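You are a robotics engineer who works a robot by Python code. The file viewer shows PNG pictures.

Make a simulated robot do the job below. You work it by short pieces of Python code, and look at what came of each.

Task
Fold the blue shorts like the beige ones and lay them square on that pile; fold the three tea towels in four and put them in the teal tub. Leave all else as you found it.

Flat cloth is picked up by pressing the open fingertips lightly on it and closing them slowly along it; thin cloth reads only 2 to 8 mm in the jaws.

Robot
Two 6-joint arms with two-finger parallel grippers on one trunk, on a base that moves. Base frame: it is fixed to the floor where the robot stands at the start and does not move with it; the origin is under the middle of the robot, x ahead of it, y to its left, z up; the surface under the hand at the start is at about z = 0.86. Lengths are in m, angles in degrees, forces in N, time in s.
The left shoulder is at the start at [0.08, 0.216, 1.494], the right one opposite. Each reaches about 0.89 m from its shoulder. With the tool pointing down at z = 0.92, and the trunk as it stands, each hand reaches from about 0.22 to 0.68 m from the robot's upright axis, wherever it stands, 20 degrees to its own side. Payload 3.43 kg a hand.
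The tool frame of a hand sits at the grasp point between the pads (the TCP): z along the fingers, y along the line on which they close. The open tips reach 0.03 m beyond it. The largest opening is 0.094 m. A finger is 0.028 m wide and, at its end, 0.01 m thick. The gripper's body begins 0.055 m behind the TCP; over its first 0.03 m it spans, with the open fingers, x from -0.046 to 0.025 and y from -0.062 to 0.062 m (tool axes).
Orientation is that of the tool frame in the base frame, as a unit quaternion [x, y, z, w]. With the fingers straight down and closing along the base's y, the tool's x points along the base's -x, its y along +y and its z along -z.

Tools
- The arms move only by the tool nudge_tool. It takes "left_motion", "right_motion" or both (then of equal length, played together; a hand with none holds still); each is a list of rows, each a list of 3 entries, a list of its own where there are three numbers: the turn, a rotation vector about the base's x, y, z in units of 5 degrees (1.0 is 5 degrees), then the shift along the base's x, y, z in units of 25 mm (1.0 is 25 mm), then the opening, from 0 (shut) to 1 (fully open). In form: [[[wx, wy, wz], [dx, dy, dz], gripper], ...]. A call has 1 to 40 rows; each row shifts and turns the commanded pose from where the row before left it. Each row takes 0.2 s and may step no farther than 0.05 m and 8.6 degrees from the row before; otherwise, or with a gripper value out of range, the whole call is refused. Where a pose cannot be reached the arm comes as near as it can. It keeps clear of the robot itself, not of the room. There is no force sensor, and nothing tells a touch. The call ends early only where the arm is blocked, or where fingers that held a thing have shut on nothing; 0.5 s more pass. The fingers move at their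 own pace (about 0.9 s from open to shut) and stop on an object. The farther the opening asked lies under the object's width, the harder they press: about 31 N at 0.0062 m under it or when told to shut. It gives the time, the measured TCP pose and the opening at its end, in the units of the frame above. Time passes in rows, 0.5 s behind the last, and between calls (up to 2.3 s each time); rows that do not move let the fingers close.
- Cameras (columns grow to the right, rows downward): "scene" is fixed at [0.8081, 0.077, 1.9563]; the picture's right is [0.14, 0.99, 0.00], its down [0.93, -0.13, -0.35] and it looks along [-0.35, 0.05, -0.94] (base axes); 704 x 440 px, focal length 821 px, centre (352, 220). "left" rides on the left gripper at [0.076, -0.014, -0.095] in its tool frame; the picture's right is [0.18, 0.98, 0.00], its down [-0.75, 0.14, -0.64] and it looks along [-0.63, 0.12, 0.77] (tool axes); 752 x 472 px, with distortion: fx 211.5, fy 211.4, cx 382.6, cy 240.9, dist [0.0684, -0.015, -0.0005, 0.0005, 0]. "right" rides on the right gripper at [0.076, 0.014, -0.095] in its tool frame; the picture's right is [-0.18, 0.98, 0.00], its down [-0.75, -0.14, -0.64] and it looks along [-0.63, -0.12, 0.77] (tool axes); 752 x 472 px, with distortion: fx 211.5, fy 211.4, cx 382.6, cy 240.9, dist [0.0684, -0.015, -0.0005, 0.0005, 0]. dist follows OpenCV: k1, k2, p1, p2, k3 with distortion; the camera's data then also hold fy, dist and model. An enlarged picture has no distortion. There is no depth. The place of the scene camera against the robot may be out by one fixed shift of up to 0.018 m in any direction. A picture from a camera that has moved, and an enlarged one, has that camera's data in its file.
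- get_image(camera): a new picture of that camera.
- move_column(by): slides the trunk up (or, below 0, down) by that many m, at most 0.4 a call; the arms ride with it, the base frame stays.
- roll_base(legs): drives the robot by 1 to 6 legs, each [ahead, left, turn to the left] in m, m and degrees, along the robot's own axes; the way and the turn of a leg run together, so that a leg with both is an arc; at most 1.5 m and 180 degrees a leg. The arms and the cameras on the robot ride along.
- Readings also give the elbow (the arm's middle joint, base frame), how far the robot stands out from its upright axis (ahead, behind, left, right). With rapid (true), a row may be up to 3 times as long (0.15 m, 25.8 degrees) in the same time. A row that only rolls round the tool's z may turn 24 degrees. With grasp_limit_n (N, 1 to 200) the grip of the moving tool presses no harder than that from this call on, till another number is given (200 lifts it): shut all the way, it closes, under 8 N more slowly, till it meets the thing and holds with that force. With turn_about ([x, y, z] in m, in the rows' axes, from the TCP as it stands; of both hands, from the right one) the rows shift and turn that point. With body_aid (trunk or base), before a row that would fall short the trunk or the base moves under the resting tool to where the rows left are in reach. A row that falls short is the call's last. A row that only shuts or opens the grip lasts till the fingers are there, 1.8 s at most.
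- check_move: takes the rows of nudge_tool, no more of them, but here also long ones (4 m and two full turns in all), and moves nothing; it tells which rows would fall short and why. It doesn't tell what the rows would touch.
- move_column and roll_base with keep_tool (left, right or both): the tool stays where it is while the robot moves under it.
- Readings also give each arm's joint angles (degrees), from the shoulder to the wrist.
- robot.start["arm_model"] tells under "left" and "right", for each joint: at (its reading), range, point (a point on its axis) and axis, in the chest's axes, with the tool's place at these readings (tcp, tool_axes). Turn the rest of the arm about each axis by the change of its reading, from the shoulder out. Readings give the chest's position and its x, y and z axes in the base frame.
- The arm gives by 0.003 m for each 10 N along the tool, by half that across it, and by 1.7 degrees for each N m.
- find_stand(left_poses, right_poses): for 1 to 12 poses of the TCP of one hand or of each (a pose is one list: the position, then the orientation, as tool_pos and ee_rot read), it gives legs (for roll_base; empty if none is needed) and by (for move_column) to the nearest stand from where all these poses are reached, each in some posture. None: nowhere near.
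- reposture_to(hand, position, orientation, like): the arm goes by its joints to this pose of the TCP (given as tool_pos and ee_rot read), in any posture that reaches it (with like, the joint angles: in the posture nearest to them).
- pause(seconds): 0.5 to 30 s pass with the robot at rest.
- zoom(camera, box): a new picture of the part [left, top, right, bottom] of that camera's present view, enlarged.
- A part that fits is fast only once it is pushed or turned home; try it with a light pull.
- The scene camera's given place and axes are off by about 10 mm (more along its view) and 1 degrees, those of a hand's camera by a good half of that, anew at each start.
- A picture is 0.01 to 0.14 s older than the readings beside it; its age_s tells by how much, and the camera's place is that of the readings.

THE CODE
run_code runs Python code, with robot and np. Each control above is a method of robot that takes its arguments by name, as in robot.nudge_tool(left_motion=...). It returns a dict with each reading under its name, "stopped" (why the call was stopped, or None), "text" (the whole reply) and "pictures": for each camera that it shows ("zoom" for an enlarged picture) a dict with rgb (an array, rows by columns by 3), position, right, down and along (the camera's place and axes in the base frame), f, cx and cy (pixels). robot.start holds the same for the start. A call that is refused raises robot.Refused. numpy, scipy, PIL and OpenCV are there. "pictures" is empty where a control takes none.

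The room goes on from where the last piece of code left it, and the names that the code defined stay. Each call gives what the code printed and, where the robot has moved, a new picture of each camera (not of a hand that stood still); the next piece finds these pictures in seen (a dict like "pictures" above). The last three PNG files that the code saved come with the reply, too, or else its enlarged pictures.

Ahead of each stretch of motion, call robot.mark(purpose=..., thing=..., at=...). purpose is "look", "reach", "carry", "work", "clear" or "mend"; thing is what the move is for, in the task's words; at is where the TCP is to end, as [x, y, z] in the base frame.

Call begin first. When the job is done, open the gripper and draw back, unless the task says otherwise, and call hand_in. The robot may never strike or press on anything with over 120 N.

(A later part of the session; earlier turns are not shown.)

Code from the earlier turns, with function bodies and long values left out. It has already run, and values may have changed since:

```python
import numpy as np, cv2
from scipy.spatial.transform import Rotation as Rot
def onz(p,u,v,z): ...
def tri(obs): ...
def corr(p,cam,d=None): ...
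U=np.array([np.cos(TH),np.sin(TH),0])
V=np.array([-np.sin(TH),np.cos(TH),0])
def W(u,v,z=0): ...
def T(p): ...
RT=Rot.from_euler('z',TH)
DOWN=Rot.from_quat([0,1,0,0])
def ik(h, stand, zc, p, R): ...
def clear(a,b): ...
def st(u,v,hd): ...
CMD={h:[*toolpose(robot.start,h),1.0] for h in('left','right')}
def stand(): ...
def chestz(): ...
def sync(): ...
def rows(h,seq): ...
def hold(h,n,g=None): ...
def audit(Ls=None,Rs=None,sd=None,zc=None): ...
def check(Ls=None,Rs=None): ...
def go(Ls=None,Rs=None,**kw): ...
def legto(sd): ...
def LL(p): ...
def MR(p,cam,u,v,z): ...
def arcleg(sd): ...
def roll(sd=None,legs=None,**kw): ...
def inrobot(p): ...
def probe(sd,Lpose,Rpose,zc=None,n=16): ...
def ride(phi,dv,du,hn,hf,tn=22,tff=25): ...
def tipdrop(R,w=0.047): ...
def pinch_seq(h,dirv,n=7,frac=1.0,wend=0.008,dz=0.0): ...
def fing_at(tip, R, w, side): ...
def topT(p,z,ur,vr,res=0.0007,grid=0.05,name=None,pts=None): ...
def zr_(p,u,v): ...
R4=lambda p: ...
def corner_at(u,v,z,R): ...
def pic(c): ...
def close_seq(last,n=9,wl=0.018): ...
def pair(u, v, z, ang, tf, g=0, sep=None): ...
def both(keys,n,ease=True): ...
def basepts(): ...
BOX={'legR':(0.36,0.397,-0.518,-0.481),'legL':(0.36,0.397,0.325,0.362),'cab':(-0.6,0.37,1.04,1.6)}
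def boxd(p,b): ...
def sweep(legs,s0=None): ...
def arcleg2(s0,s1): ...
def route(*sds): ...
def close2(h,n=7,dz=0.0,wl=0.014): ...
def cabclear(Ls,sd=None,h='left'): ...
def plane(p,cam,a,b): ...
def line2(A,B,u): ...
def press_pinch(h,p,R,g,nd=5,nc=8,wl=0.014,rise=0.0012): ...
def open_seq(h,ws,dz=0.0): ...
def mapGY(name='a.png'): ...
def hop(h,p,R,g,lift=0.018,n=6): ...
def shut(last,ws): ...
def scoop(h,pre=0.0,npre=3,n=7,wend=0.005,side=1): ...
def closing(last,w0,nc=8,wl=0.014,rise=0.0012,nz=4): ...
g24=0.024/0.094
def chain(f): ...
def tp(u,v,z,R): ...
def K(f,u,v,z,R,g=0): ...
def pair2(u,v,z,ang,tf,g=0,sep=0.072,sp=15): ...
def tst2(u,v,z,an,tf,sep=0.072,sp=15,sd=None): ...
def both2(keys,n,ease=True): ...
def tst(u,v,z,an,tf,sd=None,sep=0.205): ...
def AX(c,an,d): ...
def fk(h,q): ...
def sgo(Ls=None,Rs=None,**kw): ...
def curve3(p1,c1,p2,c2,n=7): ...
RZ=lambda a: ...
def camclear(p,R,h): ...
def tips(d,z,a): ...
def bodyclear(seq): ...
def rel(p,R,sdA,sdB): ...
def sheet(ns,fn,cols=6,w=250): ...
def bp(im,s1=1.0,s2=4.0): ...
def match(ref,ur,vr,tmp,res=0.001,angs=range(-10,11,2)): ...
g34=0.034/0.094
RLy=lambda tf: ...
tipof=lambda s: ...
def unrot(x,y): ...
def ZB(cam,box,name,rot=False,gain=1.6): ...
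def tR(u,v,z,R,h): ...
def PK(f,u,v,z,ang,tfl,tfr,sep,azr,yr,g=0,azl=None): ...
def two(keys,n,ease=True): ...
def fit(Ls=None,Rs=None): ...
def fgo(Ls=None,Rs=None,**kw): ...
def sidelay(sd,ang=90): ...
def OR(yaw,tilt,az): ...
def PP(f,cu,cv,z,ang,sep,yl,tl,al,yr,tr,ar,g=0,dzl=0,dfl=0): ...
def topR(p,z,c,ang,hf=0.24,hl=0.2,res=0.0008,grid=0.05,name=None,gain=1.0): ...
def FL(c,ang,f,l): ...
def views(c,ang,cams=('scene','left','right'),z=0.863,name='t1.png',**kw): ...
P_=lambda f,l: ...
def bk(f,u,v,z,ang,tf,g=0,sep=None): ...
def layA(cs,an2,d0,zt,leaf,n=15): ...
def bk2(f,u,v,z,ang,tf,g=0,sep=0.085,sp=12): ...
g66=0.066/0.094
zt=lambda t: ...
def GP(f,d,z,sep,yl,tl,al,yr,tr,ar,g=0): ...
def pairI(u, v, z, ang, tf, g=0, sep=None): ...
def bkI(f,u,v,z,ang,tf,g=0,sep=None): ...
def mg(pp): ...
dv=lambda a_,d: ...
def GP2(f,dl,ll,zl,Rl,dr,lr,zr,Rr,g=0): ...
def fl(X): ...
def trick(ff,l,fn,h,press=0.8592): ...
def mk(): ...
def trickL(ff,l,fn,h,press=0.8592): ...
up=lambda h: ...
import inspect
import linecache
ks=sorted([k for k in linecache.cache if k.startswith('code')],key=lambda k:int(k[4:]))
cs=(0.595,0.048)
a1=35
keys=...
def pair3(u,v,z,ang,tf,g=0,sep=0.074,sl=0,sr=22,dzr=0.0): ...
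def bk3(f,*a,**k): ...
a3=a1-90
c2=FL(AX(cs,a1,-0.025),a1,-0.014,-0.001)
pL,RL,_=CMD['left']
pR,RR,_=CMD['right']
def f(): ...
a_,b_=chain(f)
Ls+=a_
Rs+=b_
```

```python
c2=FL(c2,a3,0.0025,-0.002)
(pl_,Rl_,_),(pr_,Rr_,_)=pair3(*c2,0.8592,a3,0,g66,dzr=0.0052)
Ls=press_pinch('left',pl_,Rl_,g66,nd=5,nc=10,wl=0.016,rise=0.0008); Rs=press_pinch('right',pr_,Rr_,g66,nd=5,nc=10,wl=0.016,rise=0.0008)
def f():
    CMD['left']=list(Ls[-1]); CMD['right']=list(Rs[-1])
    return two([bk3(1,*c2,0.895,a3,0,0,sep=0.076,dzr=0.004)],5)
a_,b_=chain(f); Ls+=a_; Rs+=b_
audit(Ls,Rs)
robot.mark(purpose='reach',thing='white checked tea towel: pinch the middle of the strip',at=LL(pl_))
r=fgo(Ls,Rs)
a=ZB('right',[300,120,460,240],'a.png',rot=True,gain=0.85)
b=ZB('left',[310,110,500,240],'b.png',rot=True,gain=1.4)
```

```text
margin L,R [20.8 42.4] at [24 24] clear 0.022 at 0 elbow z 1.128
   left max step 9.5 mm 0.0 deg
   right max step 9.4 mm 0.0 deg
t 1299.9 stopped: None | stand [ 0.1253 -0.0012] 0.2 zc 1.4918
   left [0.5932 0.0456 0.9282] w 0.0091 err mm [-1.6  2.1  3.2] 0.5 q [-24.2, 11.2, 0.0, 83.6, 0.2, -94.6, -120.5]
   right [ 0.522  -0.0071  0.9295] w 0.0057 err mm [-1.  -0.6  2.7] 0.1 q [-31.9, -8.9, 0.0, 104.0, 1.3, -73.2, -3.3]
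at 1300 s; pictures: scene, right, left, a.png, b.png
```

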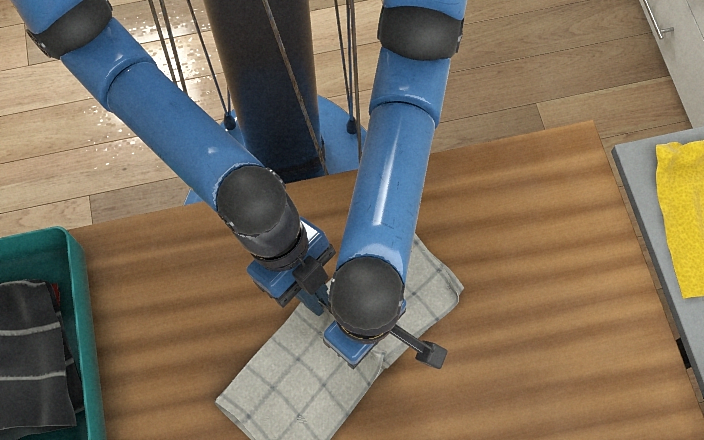

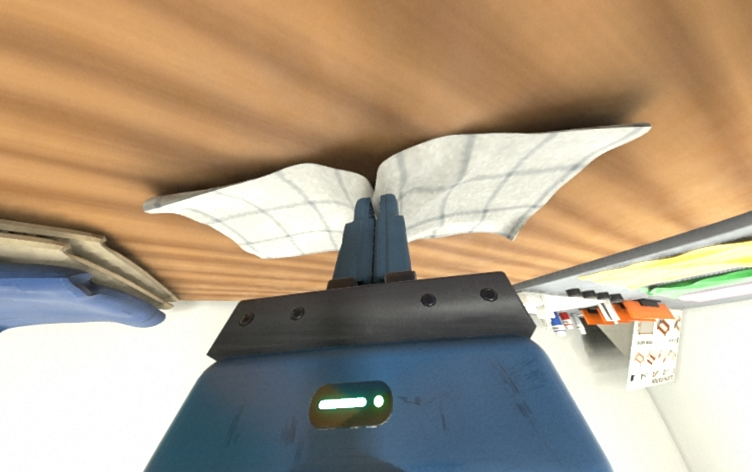

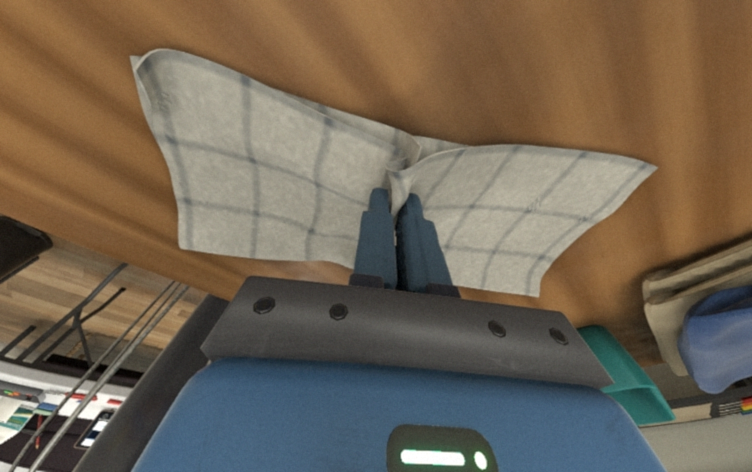

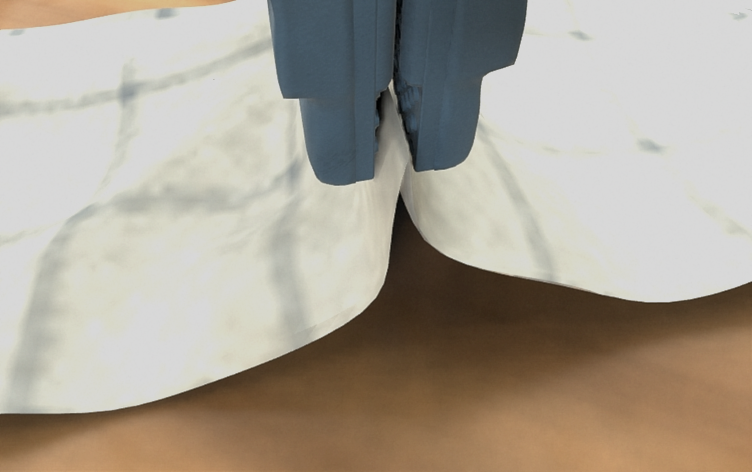

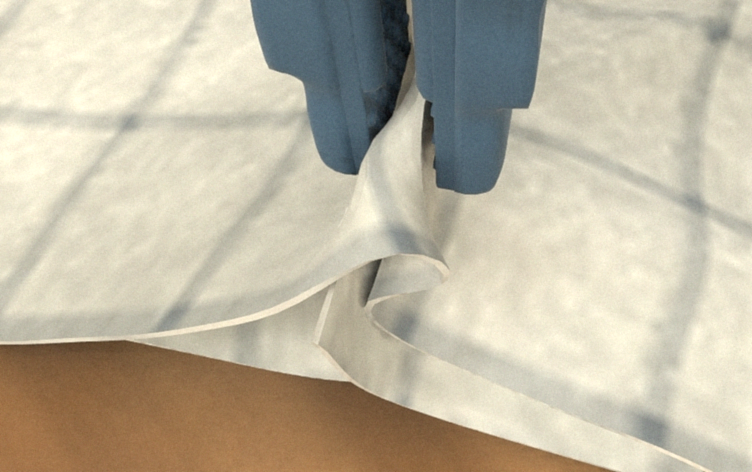

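```python
b=ZB('left',[355,120,450,200],'b.png',rot=True,gain=1.5)
ps=ZB('scene',[330,330,440,400],'c.png',False,1.15)
```

```text
at 1300 s; pictures: b.png, c.png
```

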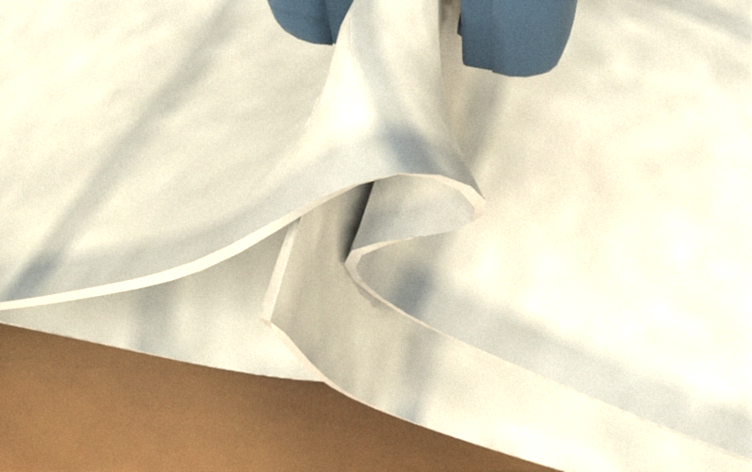

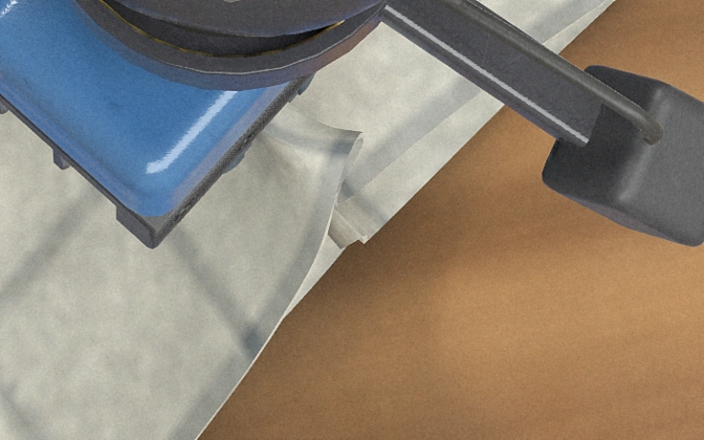

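```python
for nm,pb,pc in(('lower apex',(268,320),(365,242)),('top apex',(483,208),(360,135)),('lower stripe',(418,420),(385,225))):
    X,e=tri([(b,*unrot(*pb)),(ps,*pc)]); print(nm,np.round(T(X),4),np.round(e,4))
print(np.round(T(tipof(CMD['left'])),4))
```

```text
lower apex [0.6328 0.0662 0.9047] [0.0012 0.0012]
top apex [0.6112 0.071  0.9012] [0.0005 0.0005]
lower stripe [0.6244 0.0739 0.8698] [0.0009 0.0009]
[0.5946 0.0434 0.895 ]
at 1300 s; pictures: none, as the robot has not moved
```

```python
ps=ZB('scene',[0,330,130,440],'c.png',False,2.6)
ps2=ZB('scene',[0,255,130,365],'a.png',False,2.6)
b=ZB('left',[540,300,680,420],'b.png',rot=False,gain=2.0)
```

```text
at 1300 s; pictures: c.png, a.png, b.png
```

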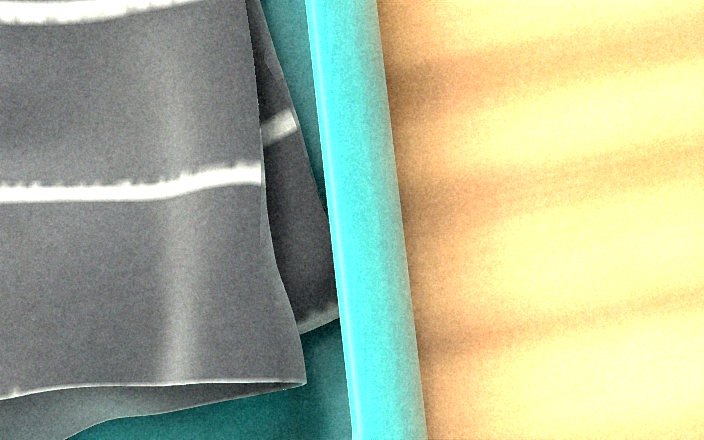

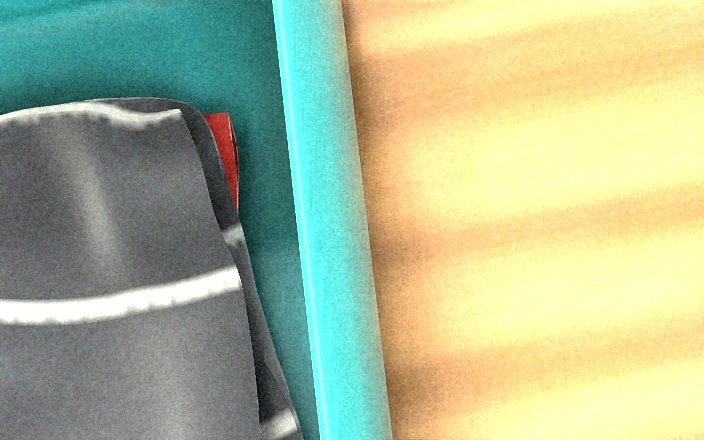

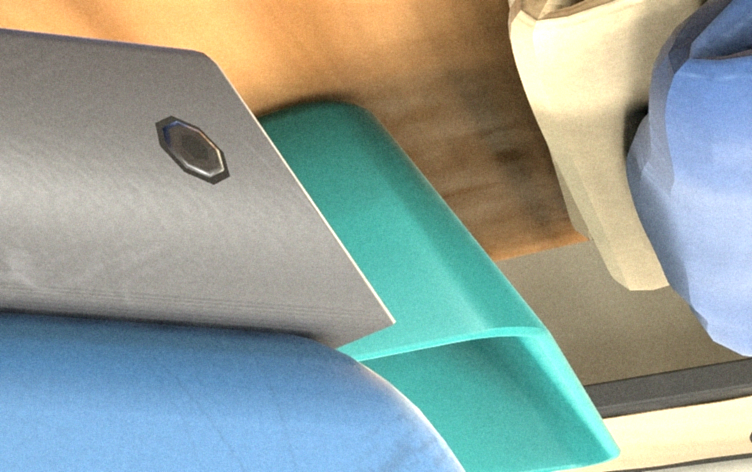

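```python
kw=dict(sep=0.077,dzr=0.004)
Ls,Rs=two([bk3(0.3,0.572,0.02,0.975,-52,8,0,**kw),bk3(0.62,0.615,0.005,1.075,-33,27,0,**kw),bk3(1,0.655,-0.026,1.15,0,37,0,**kw)],17)
audit(Ls,Rs)
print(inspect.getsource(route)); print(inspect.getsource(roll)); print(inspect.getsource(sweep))
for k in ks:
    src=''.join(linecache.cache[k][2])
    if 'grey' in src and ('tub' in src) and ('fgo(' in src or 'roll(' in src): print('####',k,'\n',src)
```

```text
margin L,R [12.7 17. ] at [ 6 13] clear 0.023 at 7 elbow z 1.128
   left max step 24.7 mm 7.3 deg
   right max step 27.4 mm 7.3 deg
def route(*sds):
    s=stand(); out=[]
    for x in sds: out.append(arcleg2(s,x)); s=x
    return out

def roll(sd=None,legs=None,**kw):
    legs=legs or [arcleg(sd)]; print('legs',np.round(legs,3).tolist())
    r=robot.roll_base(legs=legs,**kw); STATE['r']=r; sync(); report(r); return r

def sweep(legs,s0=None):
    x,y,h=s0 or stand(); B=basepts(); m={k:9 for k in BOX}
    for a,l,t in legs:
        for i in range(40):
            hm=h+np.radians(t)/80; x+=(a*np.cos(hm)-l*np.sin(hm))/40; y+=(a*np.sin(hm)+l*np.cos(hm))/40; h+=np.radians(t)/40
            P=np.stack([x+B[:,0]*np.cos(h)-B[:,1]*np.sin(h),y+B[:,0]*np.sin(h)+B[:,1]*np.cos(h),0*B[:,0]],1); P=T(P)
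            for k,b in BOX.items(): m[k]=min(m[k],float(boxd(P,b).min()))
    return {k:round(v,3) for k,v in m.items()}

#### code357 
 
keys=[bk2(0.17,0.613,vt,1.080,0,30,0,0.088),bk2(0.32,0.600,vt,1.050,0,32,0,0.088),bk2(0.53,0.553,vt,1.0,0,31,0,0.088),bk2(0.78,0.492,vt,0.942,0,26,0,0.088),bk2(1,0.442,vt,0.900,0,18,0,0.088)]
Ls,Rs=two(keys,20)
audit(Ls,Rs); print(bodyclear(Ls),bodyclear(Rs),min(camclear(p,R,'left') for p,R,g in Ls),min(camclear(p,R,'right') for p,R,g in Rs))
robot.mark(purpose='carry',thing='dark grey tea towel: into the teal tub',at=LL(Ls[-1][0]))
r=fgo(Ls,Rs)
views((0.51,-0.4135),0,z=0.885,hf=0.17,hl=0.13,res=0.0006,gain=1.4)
at 1300 s; pictures: none, as the robot has not moved
```

```python
robot.mark(purpose='work',thing='white checked tea towel: second fold',at=LL(Ls[-1][0]))
r=fgo(Ls,Rs)
a=ZB('right',[320,20,600,290],'a.png',rot=False,gain=0.95)
b=ZB('left',[190,0,450,290],'b.png',rot=False,gain=1.4)
ps=ZB('scene',[215,325,405,440],'c.png',False,1.05)
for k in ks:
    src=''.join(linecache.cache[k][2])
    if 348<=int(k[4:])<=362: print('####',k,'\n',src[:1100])
```

```text
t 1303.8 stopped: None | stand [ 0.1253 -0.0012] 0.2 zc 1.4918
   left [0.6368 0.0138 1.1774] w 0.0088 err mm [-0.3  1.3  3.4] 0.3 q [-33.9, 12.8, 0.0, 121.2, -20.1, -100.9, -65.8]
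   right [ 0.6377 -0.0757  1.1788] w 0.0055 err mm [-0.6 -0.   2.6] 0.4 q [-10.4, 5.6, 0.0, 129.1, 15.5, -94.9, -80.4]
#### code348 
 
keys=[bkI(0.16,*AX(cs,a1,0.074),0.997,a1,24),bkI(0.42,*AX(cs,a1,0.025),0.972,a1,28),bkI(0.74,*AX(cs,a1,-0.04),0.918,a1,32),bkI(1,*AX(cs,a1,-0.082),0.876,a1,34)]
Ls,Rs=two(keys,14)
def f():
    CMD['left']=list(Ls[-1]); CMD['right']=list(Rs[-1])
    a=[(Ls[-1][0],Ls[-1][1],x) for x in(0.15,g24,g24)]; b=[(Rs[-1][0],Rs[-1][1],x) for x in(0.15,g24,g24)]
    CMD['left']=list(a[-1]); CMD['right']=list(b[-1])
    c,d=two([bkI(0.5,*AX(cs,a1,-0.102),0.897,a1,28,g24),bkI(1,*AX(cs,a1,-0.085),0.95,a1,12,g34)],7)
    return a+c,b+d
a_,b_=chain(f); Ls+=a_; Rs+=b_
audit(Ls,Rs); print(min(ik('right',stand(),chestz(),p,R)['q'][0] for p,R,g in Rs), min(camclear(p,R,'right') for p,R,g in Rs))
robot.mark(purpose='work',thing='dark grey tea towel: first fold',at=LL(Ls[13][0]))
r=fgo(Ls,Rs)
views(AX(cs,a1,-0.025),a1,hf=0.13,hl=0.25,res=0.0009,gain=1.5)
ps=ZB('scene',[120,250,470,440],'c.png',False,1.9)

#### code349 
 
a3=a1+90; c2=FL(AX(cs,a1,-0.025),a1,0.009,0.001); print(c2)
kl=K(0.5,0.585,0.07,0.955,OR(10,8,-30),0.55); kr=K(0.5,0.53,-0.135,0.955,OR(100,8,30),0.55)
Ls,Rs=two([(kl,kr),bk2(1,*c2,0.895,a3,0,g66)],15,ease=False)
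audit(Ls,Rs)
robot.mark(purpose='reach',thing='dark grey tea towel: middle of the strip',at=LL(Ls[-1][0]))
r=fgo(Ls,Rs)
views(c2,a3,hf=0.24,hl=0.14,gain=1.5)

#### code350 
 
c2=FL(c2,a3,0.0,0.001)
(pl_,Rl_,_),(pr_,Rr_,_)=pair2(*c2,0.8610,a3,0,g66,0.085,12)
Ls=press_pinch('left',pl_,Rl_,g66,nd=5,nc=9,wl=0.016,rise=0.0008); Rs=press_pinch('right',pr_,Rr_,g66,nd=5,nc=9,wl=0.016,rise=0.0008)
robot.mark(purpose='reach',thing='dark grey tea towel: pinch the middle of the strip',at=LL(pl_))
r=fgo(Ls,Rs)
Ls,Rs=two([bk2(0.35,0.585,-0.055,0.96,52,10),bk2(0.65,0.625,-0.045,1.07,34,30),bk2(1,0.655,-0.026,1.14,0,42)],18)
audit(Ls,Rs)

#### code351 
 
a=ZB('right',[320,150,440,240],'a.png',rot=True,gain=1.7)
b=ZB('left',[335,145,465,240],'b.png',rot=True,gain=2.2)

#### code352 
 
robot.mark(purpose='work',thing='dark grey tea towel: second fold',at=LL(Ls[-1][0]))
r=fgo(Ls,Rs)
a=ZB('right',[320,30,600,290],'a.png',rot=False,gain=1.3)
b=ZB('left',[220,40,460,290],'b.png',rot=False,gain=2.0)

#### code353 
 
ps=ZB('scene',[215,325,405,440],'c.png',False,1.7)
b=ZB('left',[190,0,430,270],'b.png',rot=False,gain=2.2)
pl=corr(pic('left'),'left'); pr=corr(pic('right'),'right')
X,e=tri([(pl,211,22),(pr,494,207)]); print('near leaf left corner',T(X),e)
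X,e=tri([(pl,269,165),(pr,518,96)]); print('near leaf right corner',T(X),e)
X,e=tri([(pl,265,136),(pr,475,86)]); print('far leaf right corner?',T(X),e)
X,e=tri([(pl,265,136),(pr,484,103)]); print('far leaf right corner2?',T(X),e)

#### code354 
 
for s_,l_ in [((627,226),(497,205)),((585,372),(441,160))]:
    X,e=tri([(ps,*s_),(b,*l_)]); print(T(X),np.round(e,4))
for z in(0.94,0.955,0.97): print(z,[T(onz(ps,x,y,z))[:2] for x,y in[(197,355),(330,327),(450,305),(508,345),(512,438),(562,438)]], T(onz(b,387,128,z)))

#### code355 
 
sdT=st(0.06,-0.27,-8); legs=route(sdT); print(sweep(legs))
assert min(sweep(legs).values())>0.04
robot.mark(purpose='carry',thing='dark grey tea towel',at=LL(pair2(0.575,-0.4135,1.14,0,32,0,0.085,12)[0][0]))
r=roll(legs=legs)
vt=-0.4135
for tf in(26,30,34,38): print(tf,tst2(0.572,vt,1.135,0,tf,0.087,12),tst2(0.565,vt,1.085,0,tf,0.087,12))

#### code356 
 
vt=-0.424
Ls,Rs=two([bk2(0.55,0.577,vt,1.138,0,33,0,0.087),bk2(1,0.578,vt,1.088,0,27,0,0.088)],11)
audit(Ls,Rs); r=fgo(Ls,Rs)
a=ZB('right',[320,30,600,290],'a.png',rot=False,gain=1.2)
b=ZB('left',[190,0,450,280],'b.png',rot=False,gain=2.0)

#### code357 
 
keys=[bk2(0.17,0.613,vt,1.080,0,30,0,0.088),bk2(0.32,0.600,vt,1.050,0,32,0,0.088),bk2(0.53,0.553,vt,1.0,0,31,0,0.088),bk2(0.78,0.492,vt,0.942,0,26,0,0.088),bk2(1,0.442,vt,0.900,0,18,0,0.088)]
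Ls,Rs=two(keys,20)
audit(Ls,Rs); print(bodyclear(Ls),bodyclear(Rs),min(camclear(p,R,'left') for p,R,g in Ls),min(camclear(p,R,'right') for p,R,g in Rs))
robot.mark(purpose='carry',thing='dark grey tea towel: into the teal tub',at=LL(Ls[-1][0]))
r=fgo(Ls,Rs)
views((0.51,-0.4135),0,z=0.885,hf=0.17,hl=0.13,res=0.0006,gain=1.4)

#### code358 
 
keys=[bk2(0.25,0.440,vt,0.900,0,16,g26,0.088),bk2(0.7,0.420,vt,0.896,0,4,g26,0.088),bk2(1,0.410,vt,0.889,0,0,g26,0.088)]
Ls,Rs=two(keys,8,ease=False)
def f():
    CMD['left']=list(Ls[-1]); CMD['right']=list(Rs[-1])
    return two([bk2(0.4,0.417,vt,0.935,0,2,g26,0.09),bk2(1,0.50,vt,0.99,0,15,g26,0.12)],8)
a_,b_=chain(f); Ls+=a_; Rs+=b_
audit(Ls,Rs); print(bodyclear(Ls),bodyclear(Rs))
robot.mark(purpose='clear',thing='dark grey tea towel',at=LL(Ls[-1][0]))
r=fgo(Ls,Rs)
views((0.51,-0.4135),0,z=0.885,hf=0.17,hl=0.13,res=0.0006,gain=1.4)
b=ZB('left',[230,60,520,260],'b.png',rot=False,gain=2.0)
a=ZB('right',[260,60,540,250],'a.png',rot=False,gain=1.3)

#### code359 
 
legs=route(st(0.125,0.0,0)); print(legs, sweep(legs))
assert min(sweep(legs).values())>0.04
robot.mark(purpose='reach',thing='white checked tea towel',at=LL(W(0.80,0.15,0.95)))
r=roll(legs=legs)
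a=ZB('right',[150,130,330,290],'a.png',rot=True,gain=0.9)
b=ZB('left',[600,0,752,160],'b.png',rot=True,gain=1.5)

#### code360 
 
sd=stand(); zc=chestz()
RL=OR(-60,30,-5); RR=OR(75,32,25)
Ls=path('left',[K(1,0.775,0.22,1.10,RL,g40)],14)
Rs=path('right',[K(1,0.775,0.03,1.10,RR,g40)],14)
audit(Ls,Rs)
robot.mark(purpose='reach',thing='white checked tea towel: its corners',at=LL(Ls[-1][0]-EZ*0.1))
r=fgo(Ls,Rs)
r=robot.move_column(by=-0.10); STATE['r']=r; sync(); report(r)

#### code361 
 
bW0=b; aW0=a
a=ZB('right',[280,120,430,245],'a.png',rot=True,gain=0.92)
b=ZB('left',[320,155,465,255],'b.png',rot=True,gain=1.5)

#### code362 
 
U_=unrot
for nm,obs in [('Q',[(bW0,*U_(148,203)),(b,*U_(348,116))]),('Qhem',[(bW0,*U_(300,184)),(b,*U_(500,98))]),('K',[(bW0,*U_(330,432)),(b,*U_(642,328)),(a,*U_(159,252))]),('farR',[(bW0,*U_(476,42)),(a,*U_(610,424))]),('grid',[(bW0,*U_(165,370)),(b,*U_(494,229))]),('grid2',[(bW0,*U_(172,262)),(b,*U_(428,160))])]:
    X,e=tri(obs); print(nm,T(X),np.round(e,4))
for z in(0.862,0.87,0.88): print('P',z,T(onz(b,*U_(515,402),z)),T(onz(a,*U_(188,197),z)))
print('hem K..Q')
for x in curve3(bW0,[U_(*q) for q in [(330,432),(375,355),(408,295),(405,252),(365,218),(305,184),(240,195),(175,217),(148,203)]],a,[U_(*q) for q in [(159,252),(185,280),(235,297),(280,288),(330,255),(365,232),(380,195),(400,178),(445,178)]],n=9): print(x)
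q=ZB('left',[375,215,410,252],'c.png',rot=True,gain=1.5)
at 1305 s; pictures: scene, right, left, a.png, b.png, c.png
```

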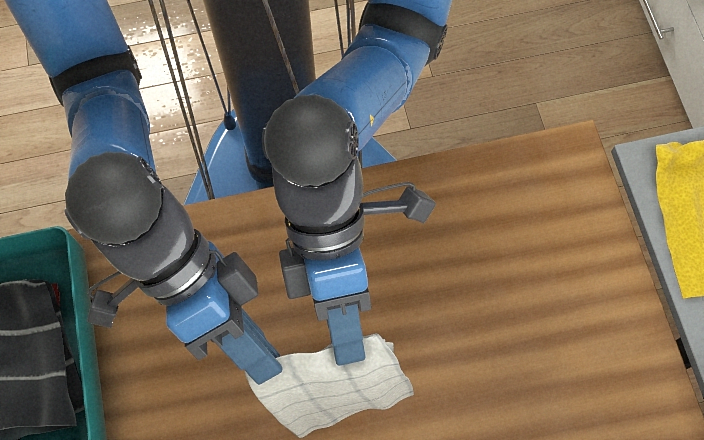

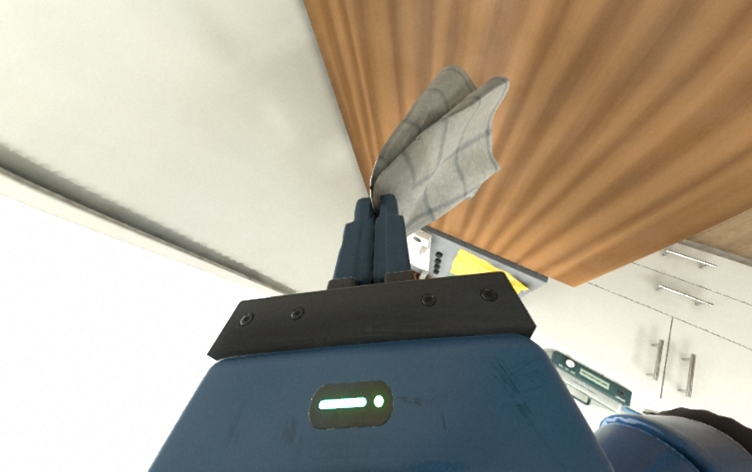

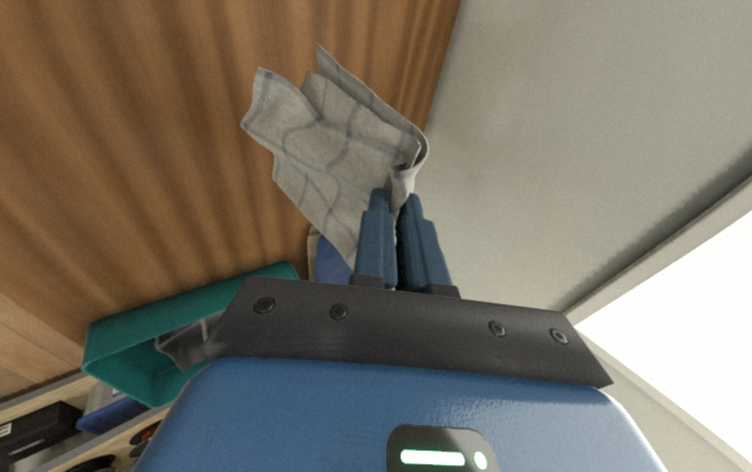

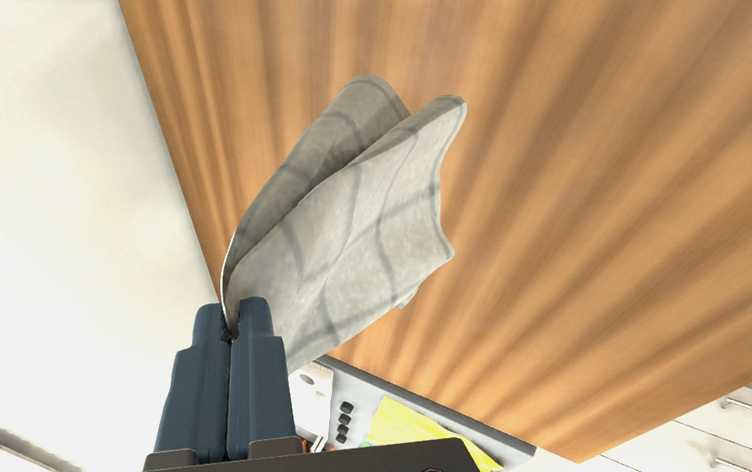

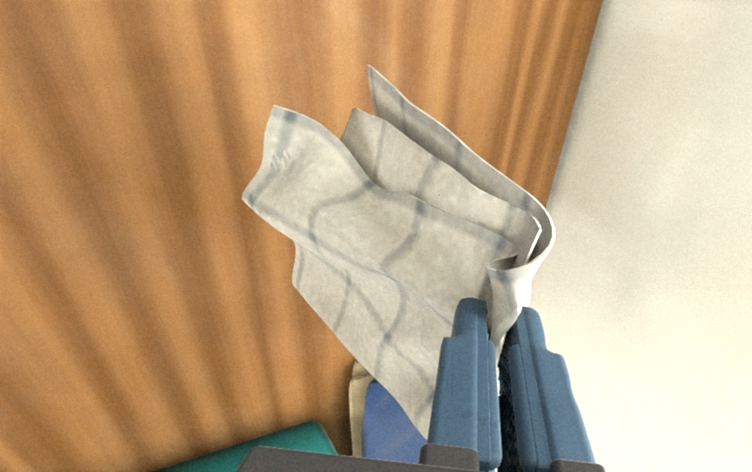

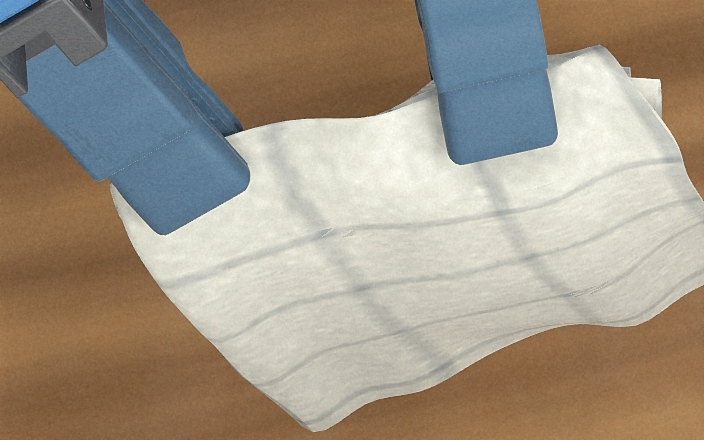

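```python
pl=corr(pic('left'),'left'); pr=corr(pic('right'),'right'); sc=corr(pic('scene'),'scene')
for nm,obs in [('near leaf, bend',[(b,243,198),(a,454,255)]),('near outer corner',[(b,274,105),(a,403,308)]),('near leaf fold corner',[(b,293,285),(a,464,100)]),('far outer corner',[(b,369,65),(sc,414,393)]),('far fold corner',[(a,368,76),(ps,315,431)])]:
    X,e=tri(obs); print(nm,np.round(T(X),3),np.round(e,4))
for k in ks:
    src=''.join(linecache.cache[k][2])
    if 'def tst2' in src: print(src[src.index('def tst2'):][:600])
```

```text
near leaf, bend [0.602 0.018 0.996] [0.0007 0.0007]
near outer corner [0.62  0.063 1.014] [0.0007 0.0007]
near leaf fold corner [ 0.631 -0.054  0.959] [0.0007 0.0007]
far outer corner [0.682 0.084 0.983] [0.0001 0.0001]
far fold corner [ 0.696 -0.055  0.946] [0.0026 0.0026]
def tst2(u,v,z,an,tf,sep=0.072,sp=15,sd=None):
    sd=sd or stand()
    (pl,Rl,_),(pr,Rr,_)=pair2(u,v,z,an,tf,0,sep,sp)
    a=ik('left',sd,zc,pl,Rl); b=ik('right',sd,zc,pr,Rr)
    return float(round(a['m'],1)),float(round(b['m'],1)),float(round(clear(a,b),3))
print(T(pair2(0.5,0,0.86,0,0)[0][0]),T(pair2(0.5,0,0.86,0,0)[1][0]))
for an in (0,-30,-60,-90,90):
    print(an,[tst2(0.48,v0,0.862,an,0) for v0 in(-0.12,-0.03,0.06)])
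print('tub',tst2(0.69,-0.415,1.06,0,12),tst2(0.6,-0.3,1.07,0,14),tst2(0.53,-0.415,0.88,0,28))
at 1305 s; pictures: none, as the robot has not moved
```

```python
def pair4(u,v,z,ang,tf,ro=0,g=0,sep=0.077,sl=0,sr=22,dzr=0.004):
    c=W(u,v,z); Q=Rot.from_rotvec(RZ(ang).apply(U)*np.radians(ro))
    return [(c+Q.apply(p-c),Q*R,g_) for p,R,g_ in pair3(u,v,z,ang,tf,g,sep,sl,sr,dzr)]
def bk4(f,*a,**k):
    x,y=pair4(*a,**k); return (f,*x),(f,*y)
Ls,Rs=two([bk4(1,0.655,-0.035,1.168,0,38,-9)],4)
audit(Ls,Rs)
sdT=st(0.06,-0.27,-8); legs=route(sdT); print(sweep(legs))
assert min(sweep(legs).values())>0.04
robot.mark(purpose='carry',thing='white checked tea towel: to the teal tub',at=LL(pair4(0.578,-0.38,1.168,-8,38,-9)[0][0]))
r=fgo(Ls,Rs)
r=roll(legs=legs)
```

```text
margin L,R [14.8 13.1] at [0 3] clear 0.024 at 1 elbow z 1.135
   left max step 3.8 mm 2.7 deg
   right max step 7.6 mm 2.7 deg
{'legR': 0.078, 'legL': 0.068, 'cab': 0.743}
t 1305.9 stopped: None | stand [ 0.1253 -0.0012] 0.2 zc 1.4918
   left [0.6357 0.0089 1.189 ] w 0.0088 err mm [-1.   2.1  3.7] 0.5 q [-31.5, 11.8, 0.0, 124.3, -12.5, -98.5, -61.3]
   right [ 0.6363 -0.0797  1.2039] w 0.0055 err mm [-1.6  0.2  2.5] 0.4 q [-14.0, 9.6, 0.0, 131.5, 6.3, -103.1, -83.1]
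legs [[-0.047, -0.273, -8.2]]
t 1308.7 stopped: None | stand [ 0.0583 -0.2619] -8.0 zc 1.4918
   left [ 0.5662 -0.3325  1.1889] w 0.0088 err mm [0. 0. 0.] 0.0 q [-31.5, 11.8, 0.0, 124.3, -12.5, -98.5, -61.3]
   right [ 0.5541 -0.4203  1.2045] w 0.0055 err mm [0. 0. 0.] 0.0 q [-14.0, 9.7, 0.0, 131.6, 6.3, -103.2, -83.1]
at 1309 s; pictures: scene, right, left
```

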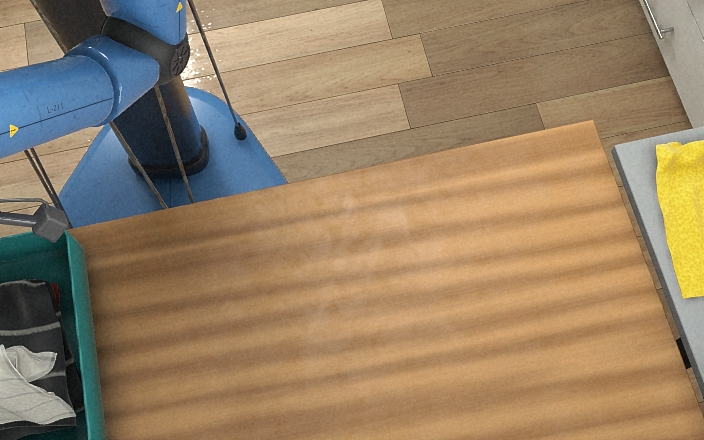

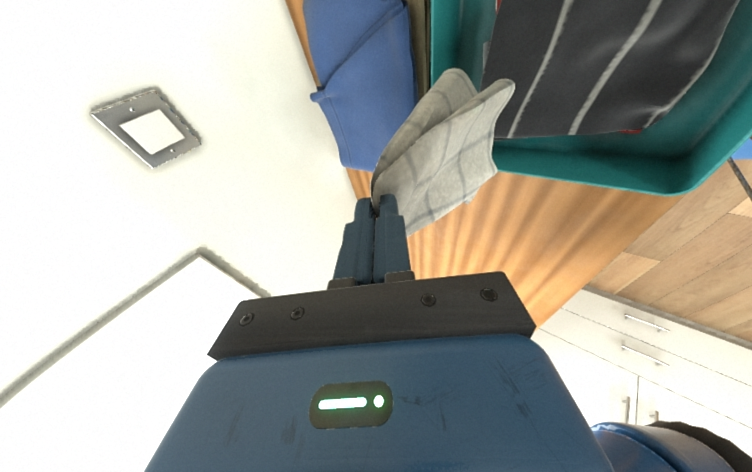

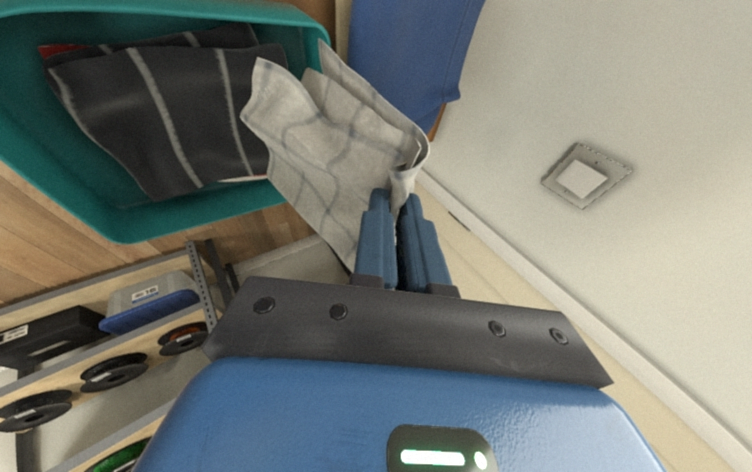

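```python
b=ZB('left',[20,10,320,220],'b.png',rot=False,gain=2.4)
a=ZB('right',[420,0,620,125],'a.png',rot=False,gain=1.9)
views((0.51,-0.4135),0,z=0.888,hf=0.17,hl=0.14,res=0.0006,gain=1.8,grid=0.025)
```

```text
at 1309 s; pictures: b.png, a.png, t1.png
```

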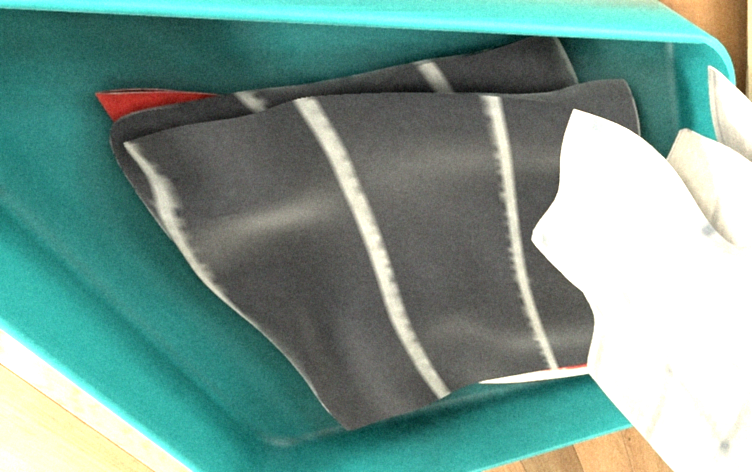

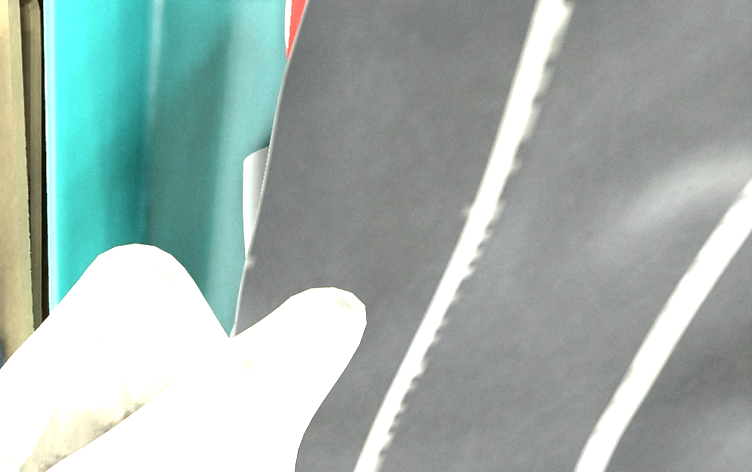

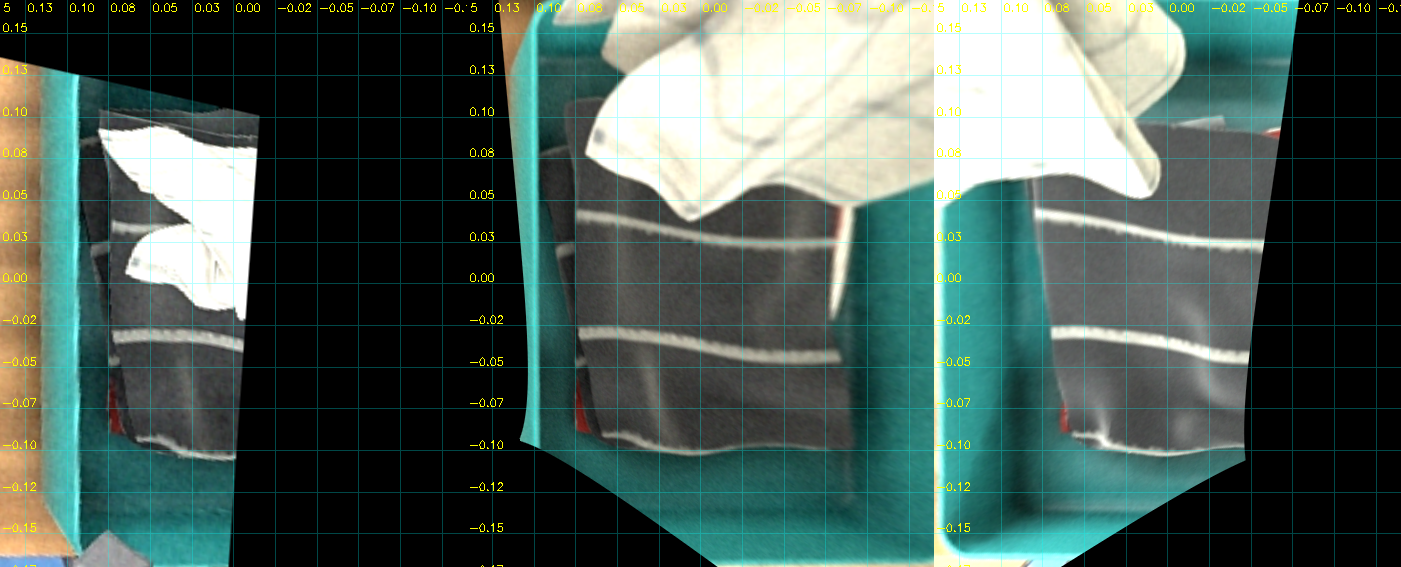

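```python
pl=corr(pic('left'),'left'); pr=corr(pic('right'),'right'); sc=corr(pic('scene'),'scene')
for nm,obs in [('near outer corner',[(pl,259,58),(sc,57,353)]),('far outer corner',[(pl,320,40),(sc,75,417)]),('near leaf fold corner',[(pl,268,176),(pr,512,82)]),('near bend',[(pl,241,117),(pr,497,170)])]:
    X,e=tri(obs); print(nm,np.round(T(X),3),np.round(e,4))
print([np.round(T(tipof(CMD[h])),3) for h in CMD])
for tf in (28,33,38):
  for z in (1.15,1.10):
    l,r_=pair4(0.585,-0.428,z,0,tf,-9); a_=ik('left',stand(),chestz(),*l[:2]); b_=ik('right',stand(),chestz(),*r_[:2]); print(tf,z,round(a_['m'],1),round(b_['m'],1),round(clear(a_,b_),3),np.round(a_['q']))
```

```text
near outer corner [ 0.556 -0.305  1.027] [0.0005 0.0005]
far outer corner [ 0.623 -0.304  0.985] [0.0001 0.0001]
near leaf fold corner [ 0.545 -0.434  0.981] [0.0011 0.0011]
near bend [ 0.534 -0.353  1.004] [0. 0.]
[array([ 0.584, -0.339,  1.166]), array([ 0.572, -0.415,  1.181])]
28 1.15 10.6 3.7 0.025 [ -36.   21.    0.  110.  -14. -104.  -50.]
28 1.1 18.5 12.1 0.025 [-36.  17.   0. 106. -13. -96. -48.]
33 1.15 14.8 8.8 0.025 [ -38.   19.    0.  112.  -18. -100.  -49.]
33 1.1 22.7 17.5 0.025 [-38.  15.   0. 107. -17. -92. -47.]
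38 1.15 19.2 14.4 0.025 [-40.  16.   0. 113. -22. -96. -48.]
38 1.1 27.1 23.2 0.025 [-40.  13.   0. 108. -22. -88. -45.]
at 1309 s; pictures: none, as the robot has not moved
```

```python
vt=-0.426
Ls,Rs=two([bk4(1,0.59,vt,1.135,0,33,-9)],7)
audit(Ls,Rs)
robot.mark(purpose='carry',thing='white checked tea towel: over the teal tub',at=LL(Ls[-1][0]))
r=fgo(Ls,Rs)
a=ZB('right',[440,0,700,165],'a.png',rot=False,gain=1.8)
b=ZB('left',[20,10,320,220],'b.png',rot=False,gain=2.4)
```

```text
margin L,R [16.8 11.7] at [0 6] clear 0.025 at 6 elbow z 1.141
   left max step 11.2 mm 1.6 deg
   right max step 11.5 mm 1.5 deg
t 1310.7 stopped: None | stand [ 0.0583 -0.2621] -8.0 zc 1.4918
   left [ 0.5734 -0.3863  1.1538] w 0.0088 err mm [ 0.  -2.3 -0. ] 0.4 q [-37.2, 17.4, 0.0, 110.7, -17.5, -97.8, -49.4]
   right [ 0.5745 -0.4735  1.1691] w 0.0052 err mm [-0.1 -2.7 -0.7] 0.2 q [-2.8, 11.8, 0.0, 122.3, 17.5, -103.2, -95.5]
at 1312 s; pictures: scene, right, left, a.png, b.png
```

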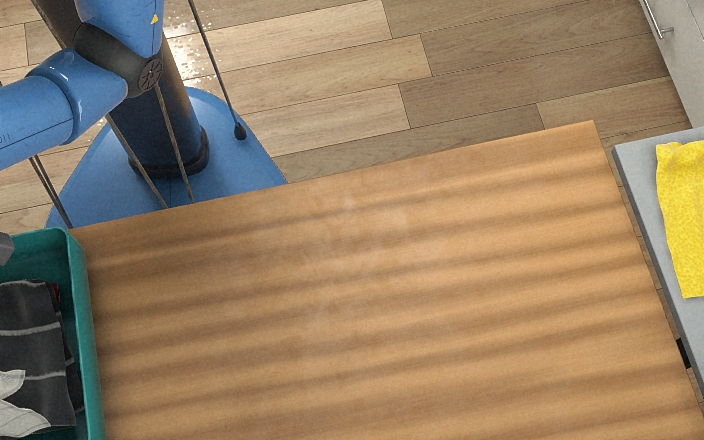

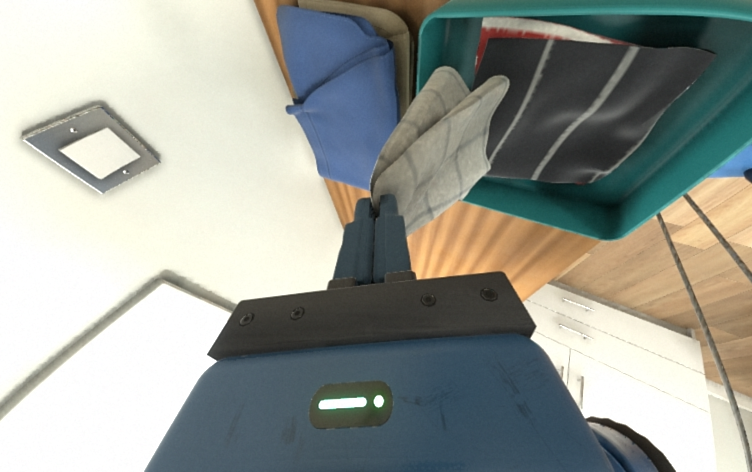

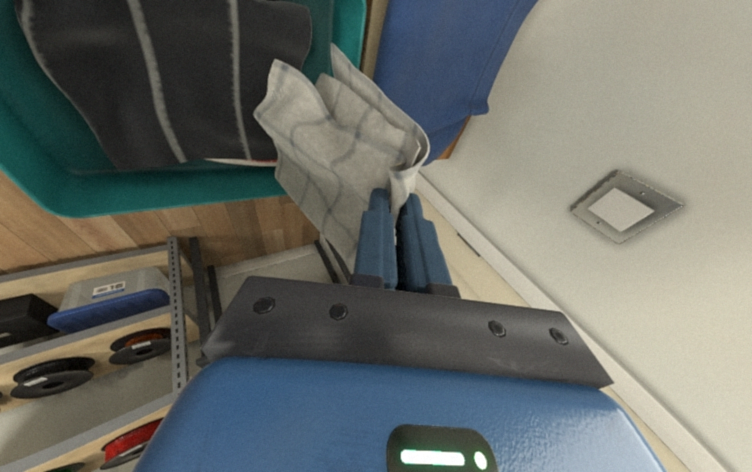

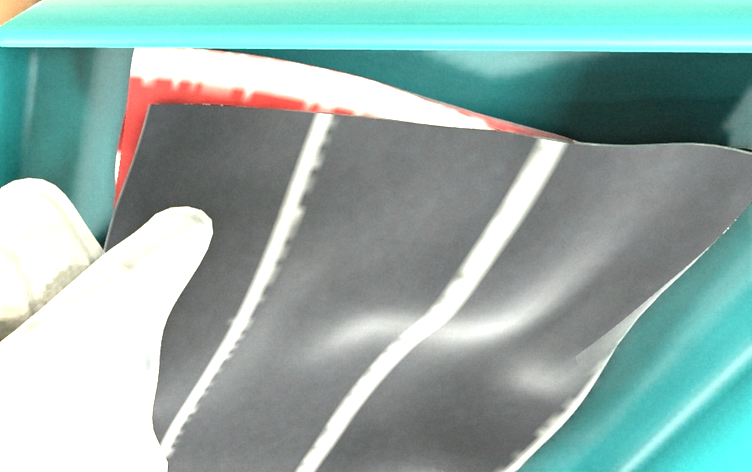

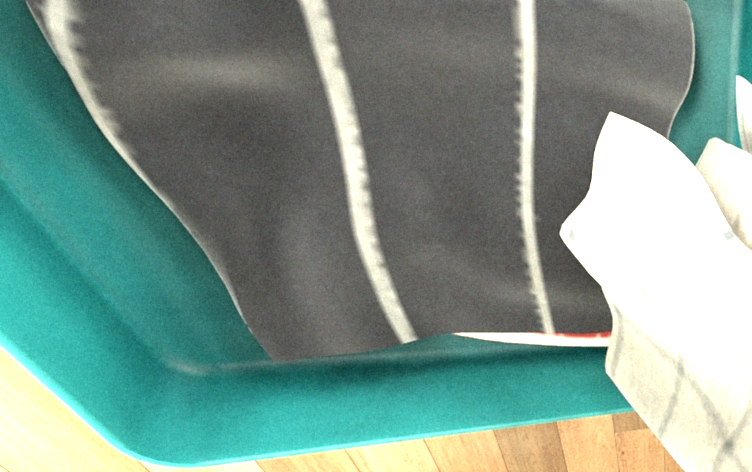

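```python
pr2=corr(pic('right'),'right'); pl2=corr(pic('left'),'left'); sc=corr(pic('scene'),'scene')
P={}
for nm,obs in [('hem s1',[(a,325,114),(b,548,332)]),('hem s2',[(a,553,140),(b,408,341)]),('near hem corner',[(pr2,716,55),(b,275,360)]),
               ('fold s1',[(pl,217,48),(sc,66,372)]),('fold s2',[(pl,142,49),(sc,61,324)]),('fold far corner',[(pl,284,44),(sc,76,425)]),('fold near corner',[(pl,51,71),(sc,47,283)]),('bottom leaf corner',[(pl,249,26),(sc,84,408)])]:
    X,e=tri(obs); P[nm]=X; print(nm,np.round(T(X),4),np.round(e,4))
for z in(0.875,0.885,0.895): print('outer corner',z,np.round(T(onz(a,151,104,z)),4))
print(np.linalg.norm(P['hem s1']-P['fold s1']),np.linalg.norm(P['hem s2']-P['fold s2']),np.linalg.norm(P['near hem corner']-P['fold near corner']))
ps=ZB('scene',[0,385,88,440],'c.png',False,2.8)
b2=ZB('left',[250,0,350,70],'b.png',rot=False,gain=2.8)
```

```text
hem s1 [ 0.5343 -0.498   0.8829] [0.0001 0.0001]
hem s2 [ 0.4663 -0.4954  0.8896] [0.0001 0.0001]
near hem corner [ 0.4149 -0.4955  0.9005] [0.0006 0.0006]
fold s1 [ 0.5481 -0.3341  0.9037] [0. 0.]
fold s2 [ 0.4897 -0.3304  0.9216] [0.0014 0.0014]
fold far corner [ 0.617  -0.3286  0.9026] [0.0001 0.0001]
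fold near corner [ 0.4222 -0.3507  0.8991] [0.002 0.002]
bottom leaf corner [ 0.5917 -0.3241  0.8719] [0.0014 0.0014]
outer corner 0.875 [ 0.5979 -0.4971  0.875 ]
outer corner 0.885 [ 0.5958 -0.4994  0.885 ]
outer corner 0.895 [ 0.5937 -0.5017  0.895 ]
0.16580693330374563 0.16975256714978934 0.1449881593684572
at 1312 s; pictures: c.png, b.png
```

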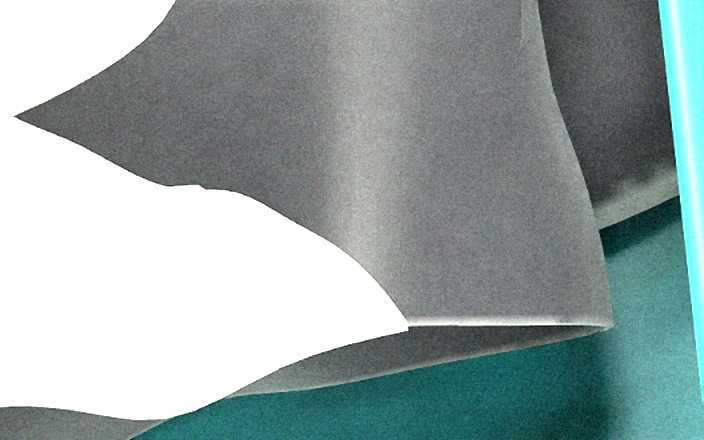

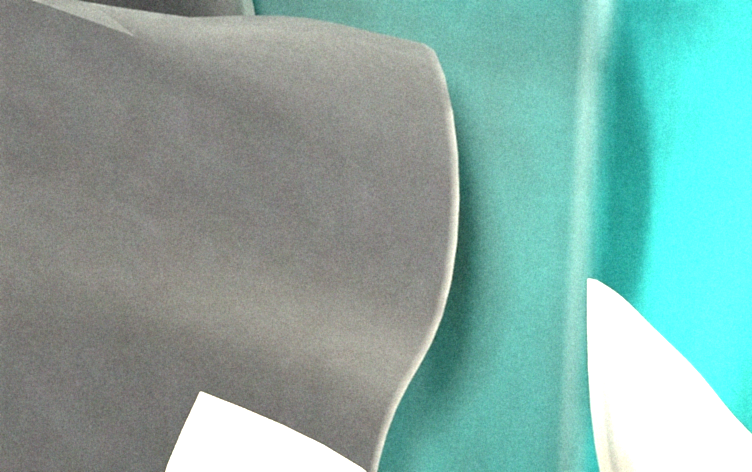

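```python
vw=-0.195; ro=-10
keys=[bk4(0.1,0.594,-0.40,1.153,0,35,ro),bk4(0.36,0.625,vw-0.025,1.15,0,36,ro),bk4(0.50,0.634,vw,1.07,0,34,ro),bk4(0.62,0.596,vw,1.028,0,33,ro),bk4(0.82,0.52,vw,0.945,0,29,ro),bk4(1,0.455,vw,0.882,0,24,ro)]
Ls,Rs=two(keys,32)
audit(Ls,Rs); print(bodyclear(Rs),min(camclear(p,R,'right') for p,R,g in Rs),min(ik('right',stand(),chestz(),p,R)['q'][0] for p,R,g in Rs))
print([np.round(T(tipof(s[-1])),3) for s in(Ls,Rs)])
print(BOX)
for v in(0.05,0.1,0.13): print(v,sweep(route(st(0.125,v,0))))
```

```text
margin L,R [16.7 11.1] at [3 2] clear 0.024 at 7 elbow z 1.128
   left max step 30.3 mm 0.8 deg
   right max step 30.3 mm 0.8 deg
0.0225 0.027 -45.9869192782128
[array([ 0.455, -0.157,  0.875]), array([ 0.455, -0.232,  0.893])]
{'legR': (0.36, 0.397, -0.518, -0.481), 'legL': (0.36, 0.397, 0.325, 0.362), 'cab': (-0.6, 0.37, 1.04, 1.6)}
0.05 {'legR': 0.084, 'legL': 0.029, 'cab': 0.685}
0.1 {'legR': 0.086, 'legL': 0.008, 'cab': 0.635}
0.13 {'legR': 0.087, 'legL': 0.0, 'cab': 0.605}
at 1312 s; pictures: none, as the robot has not moved
```

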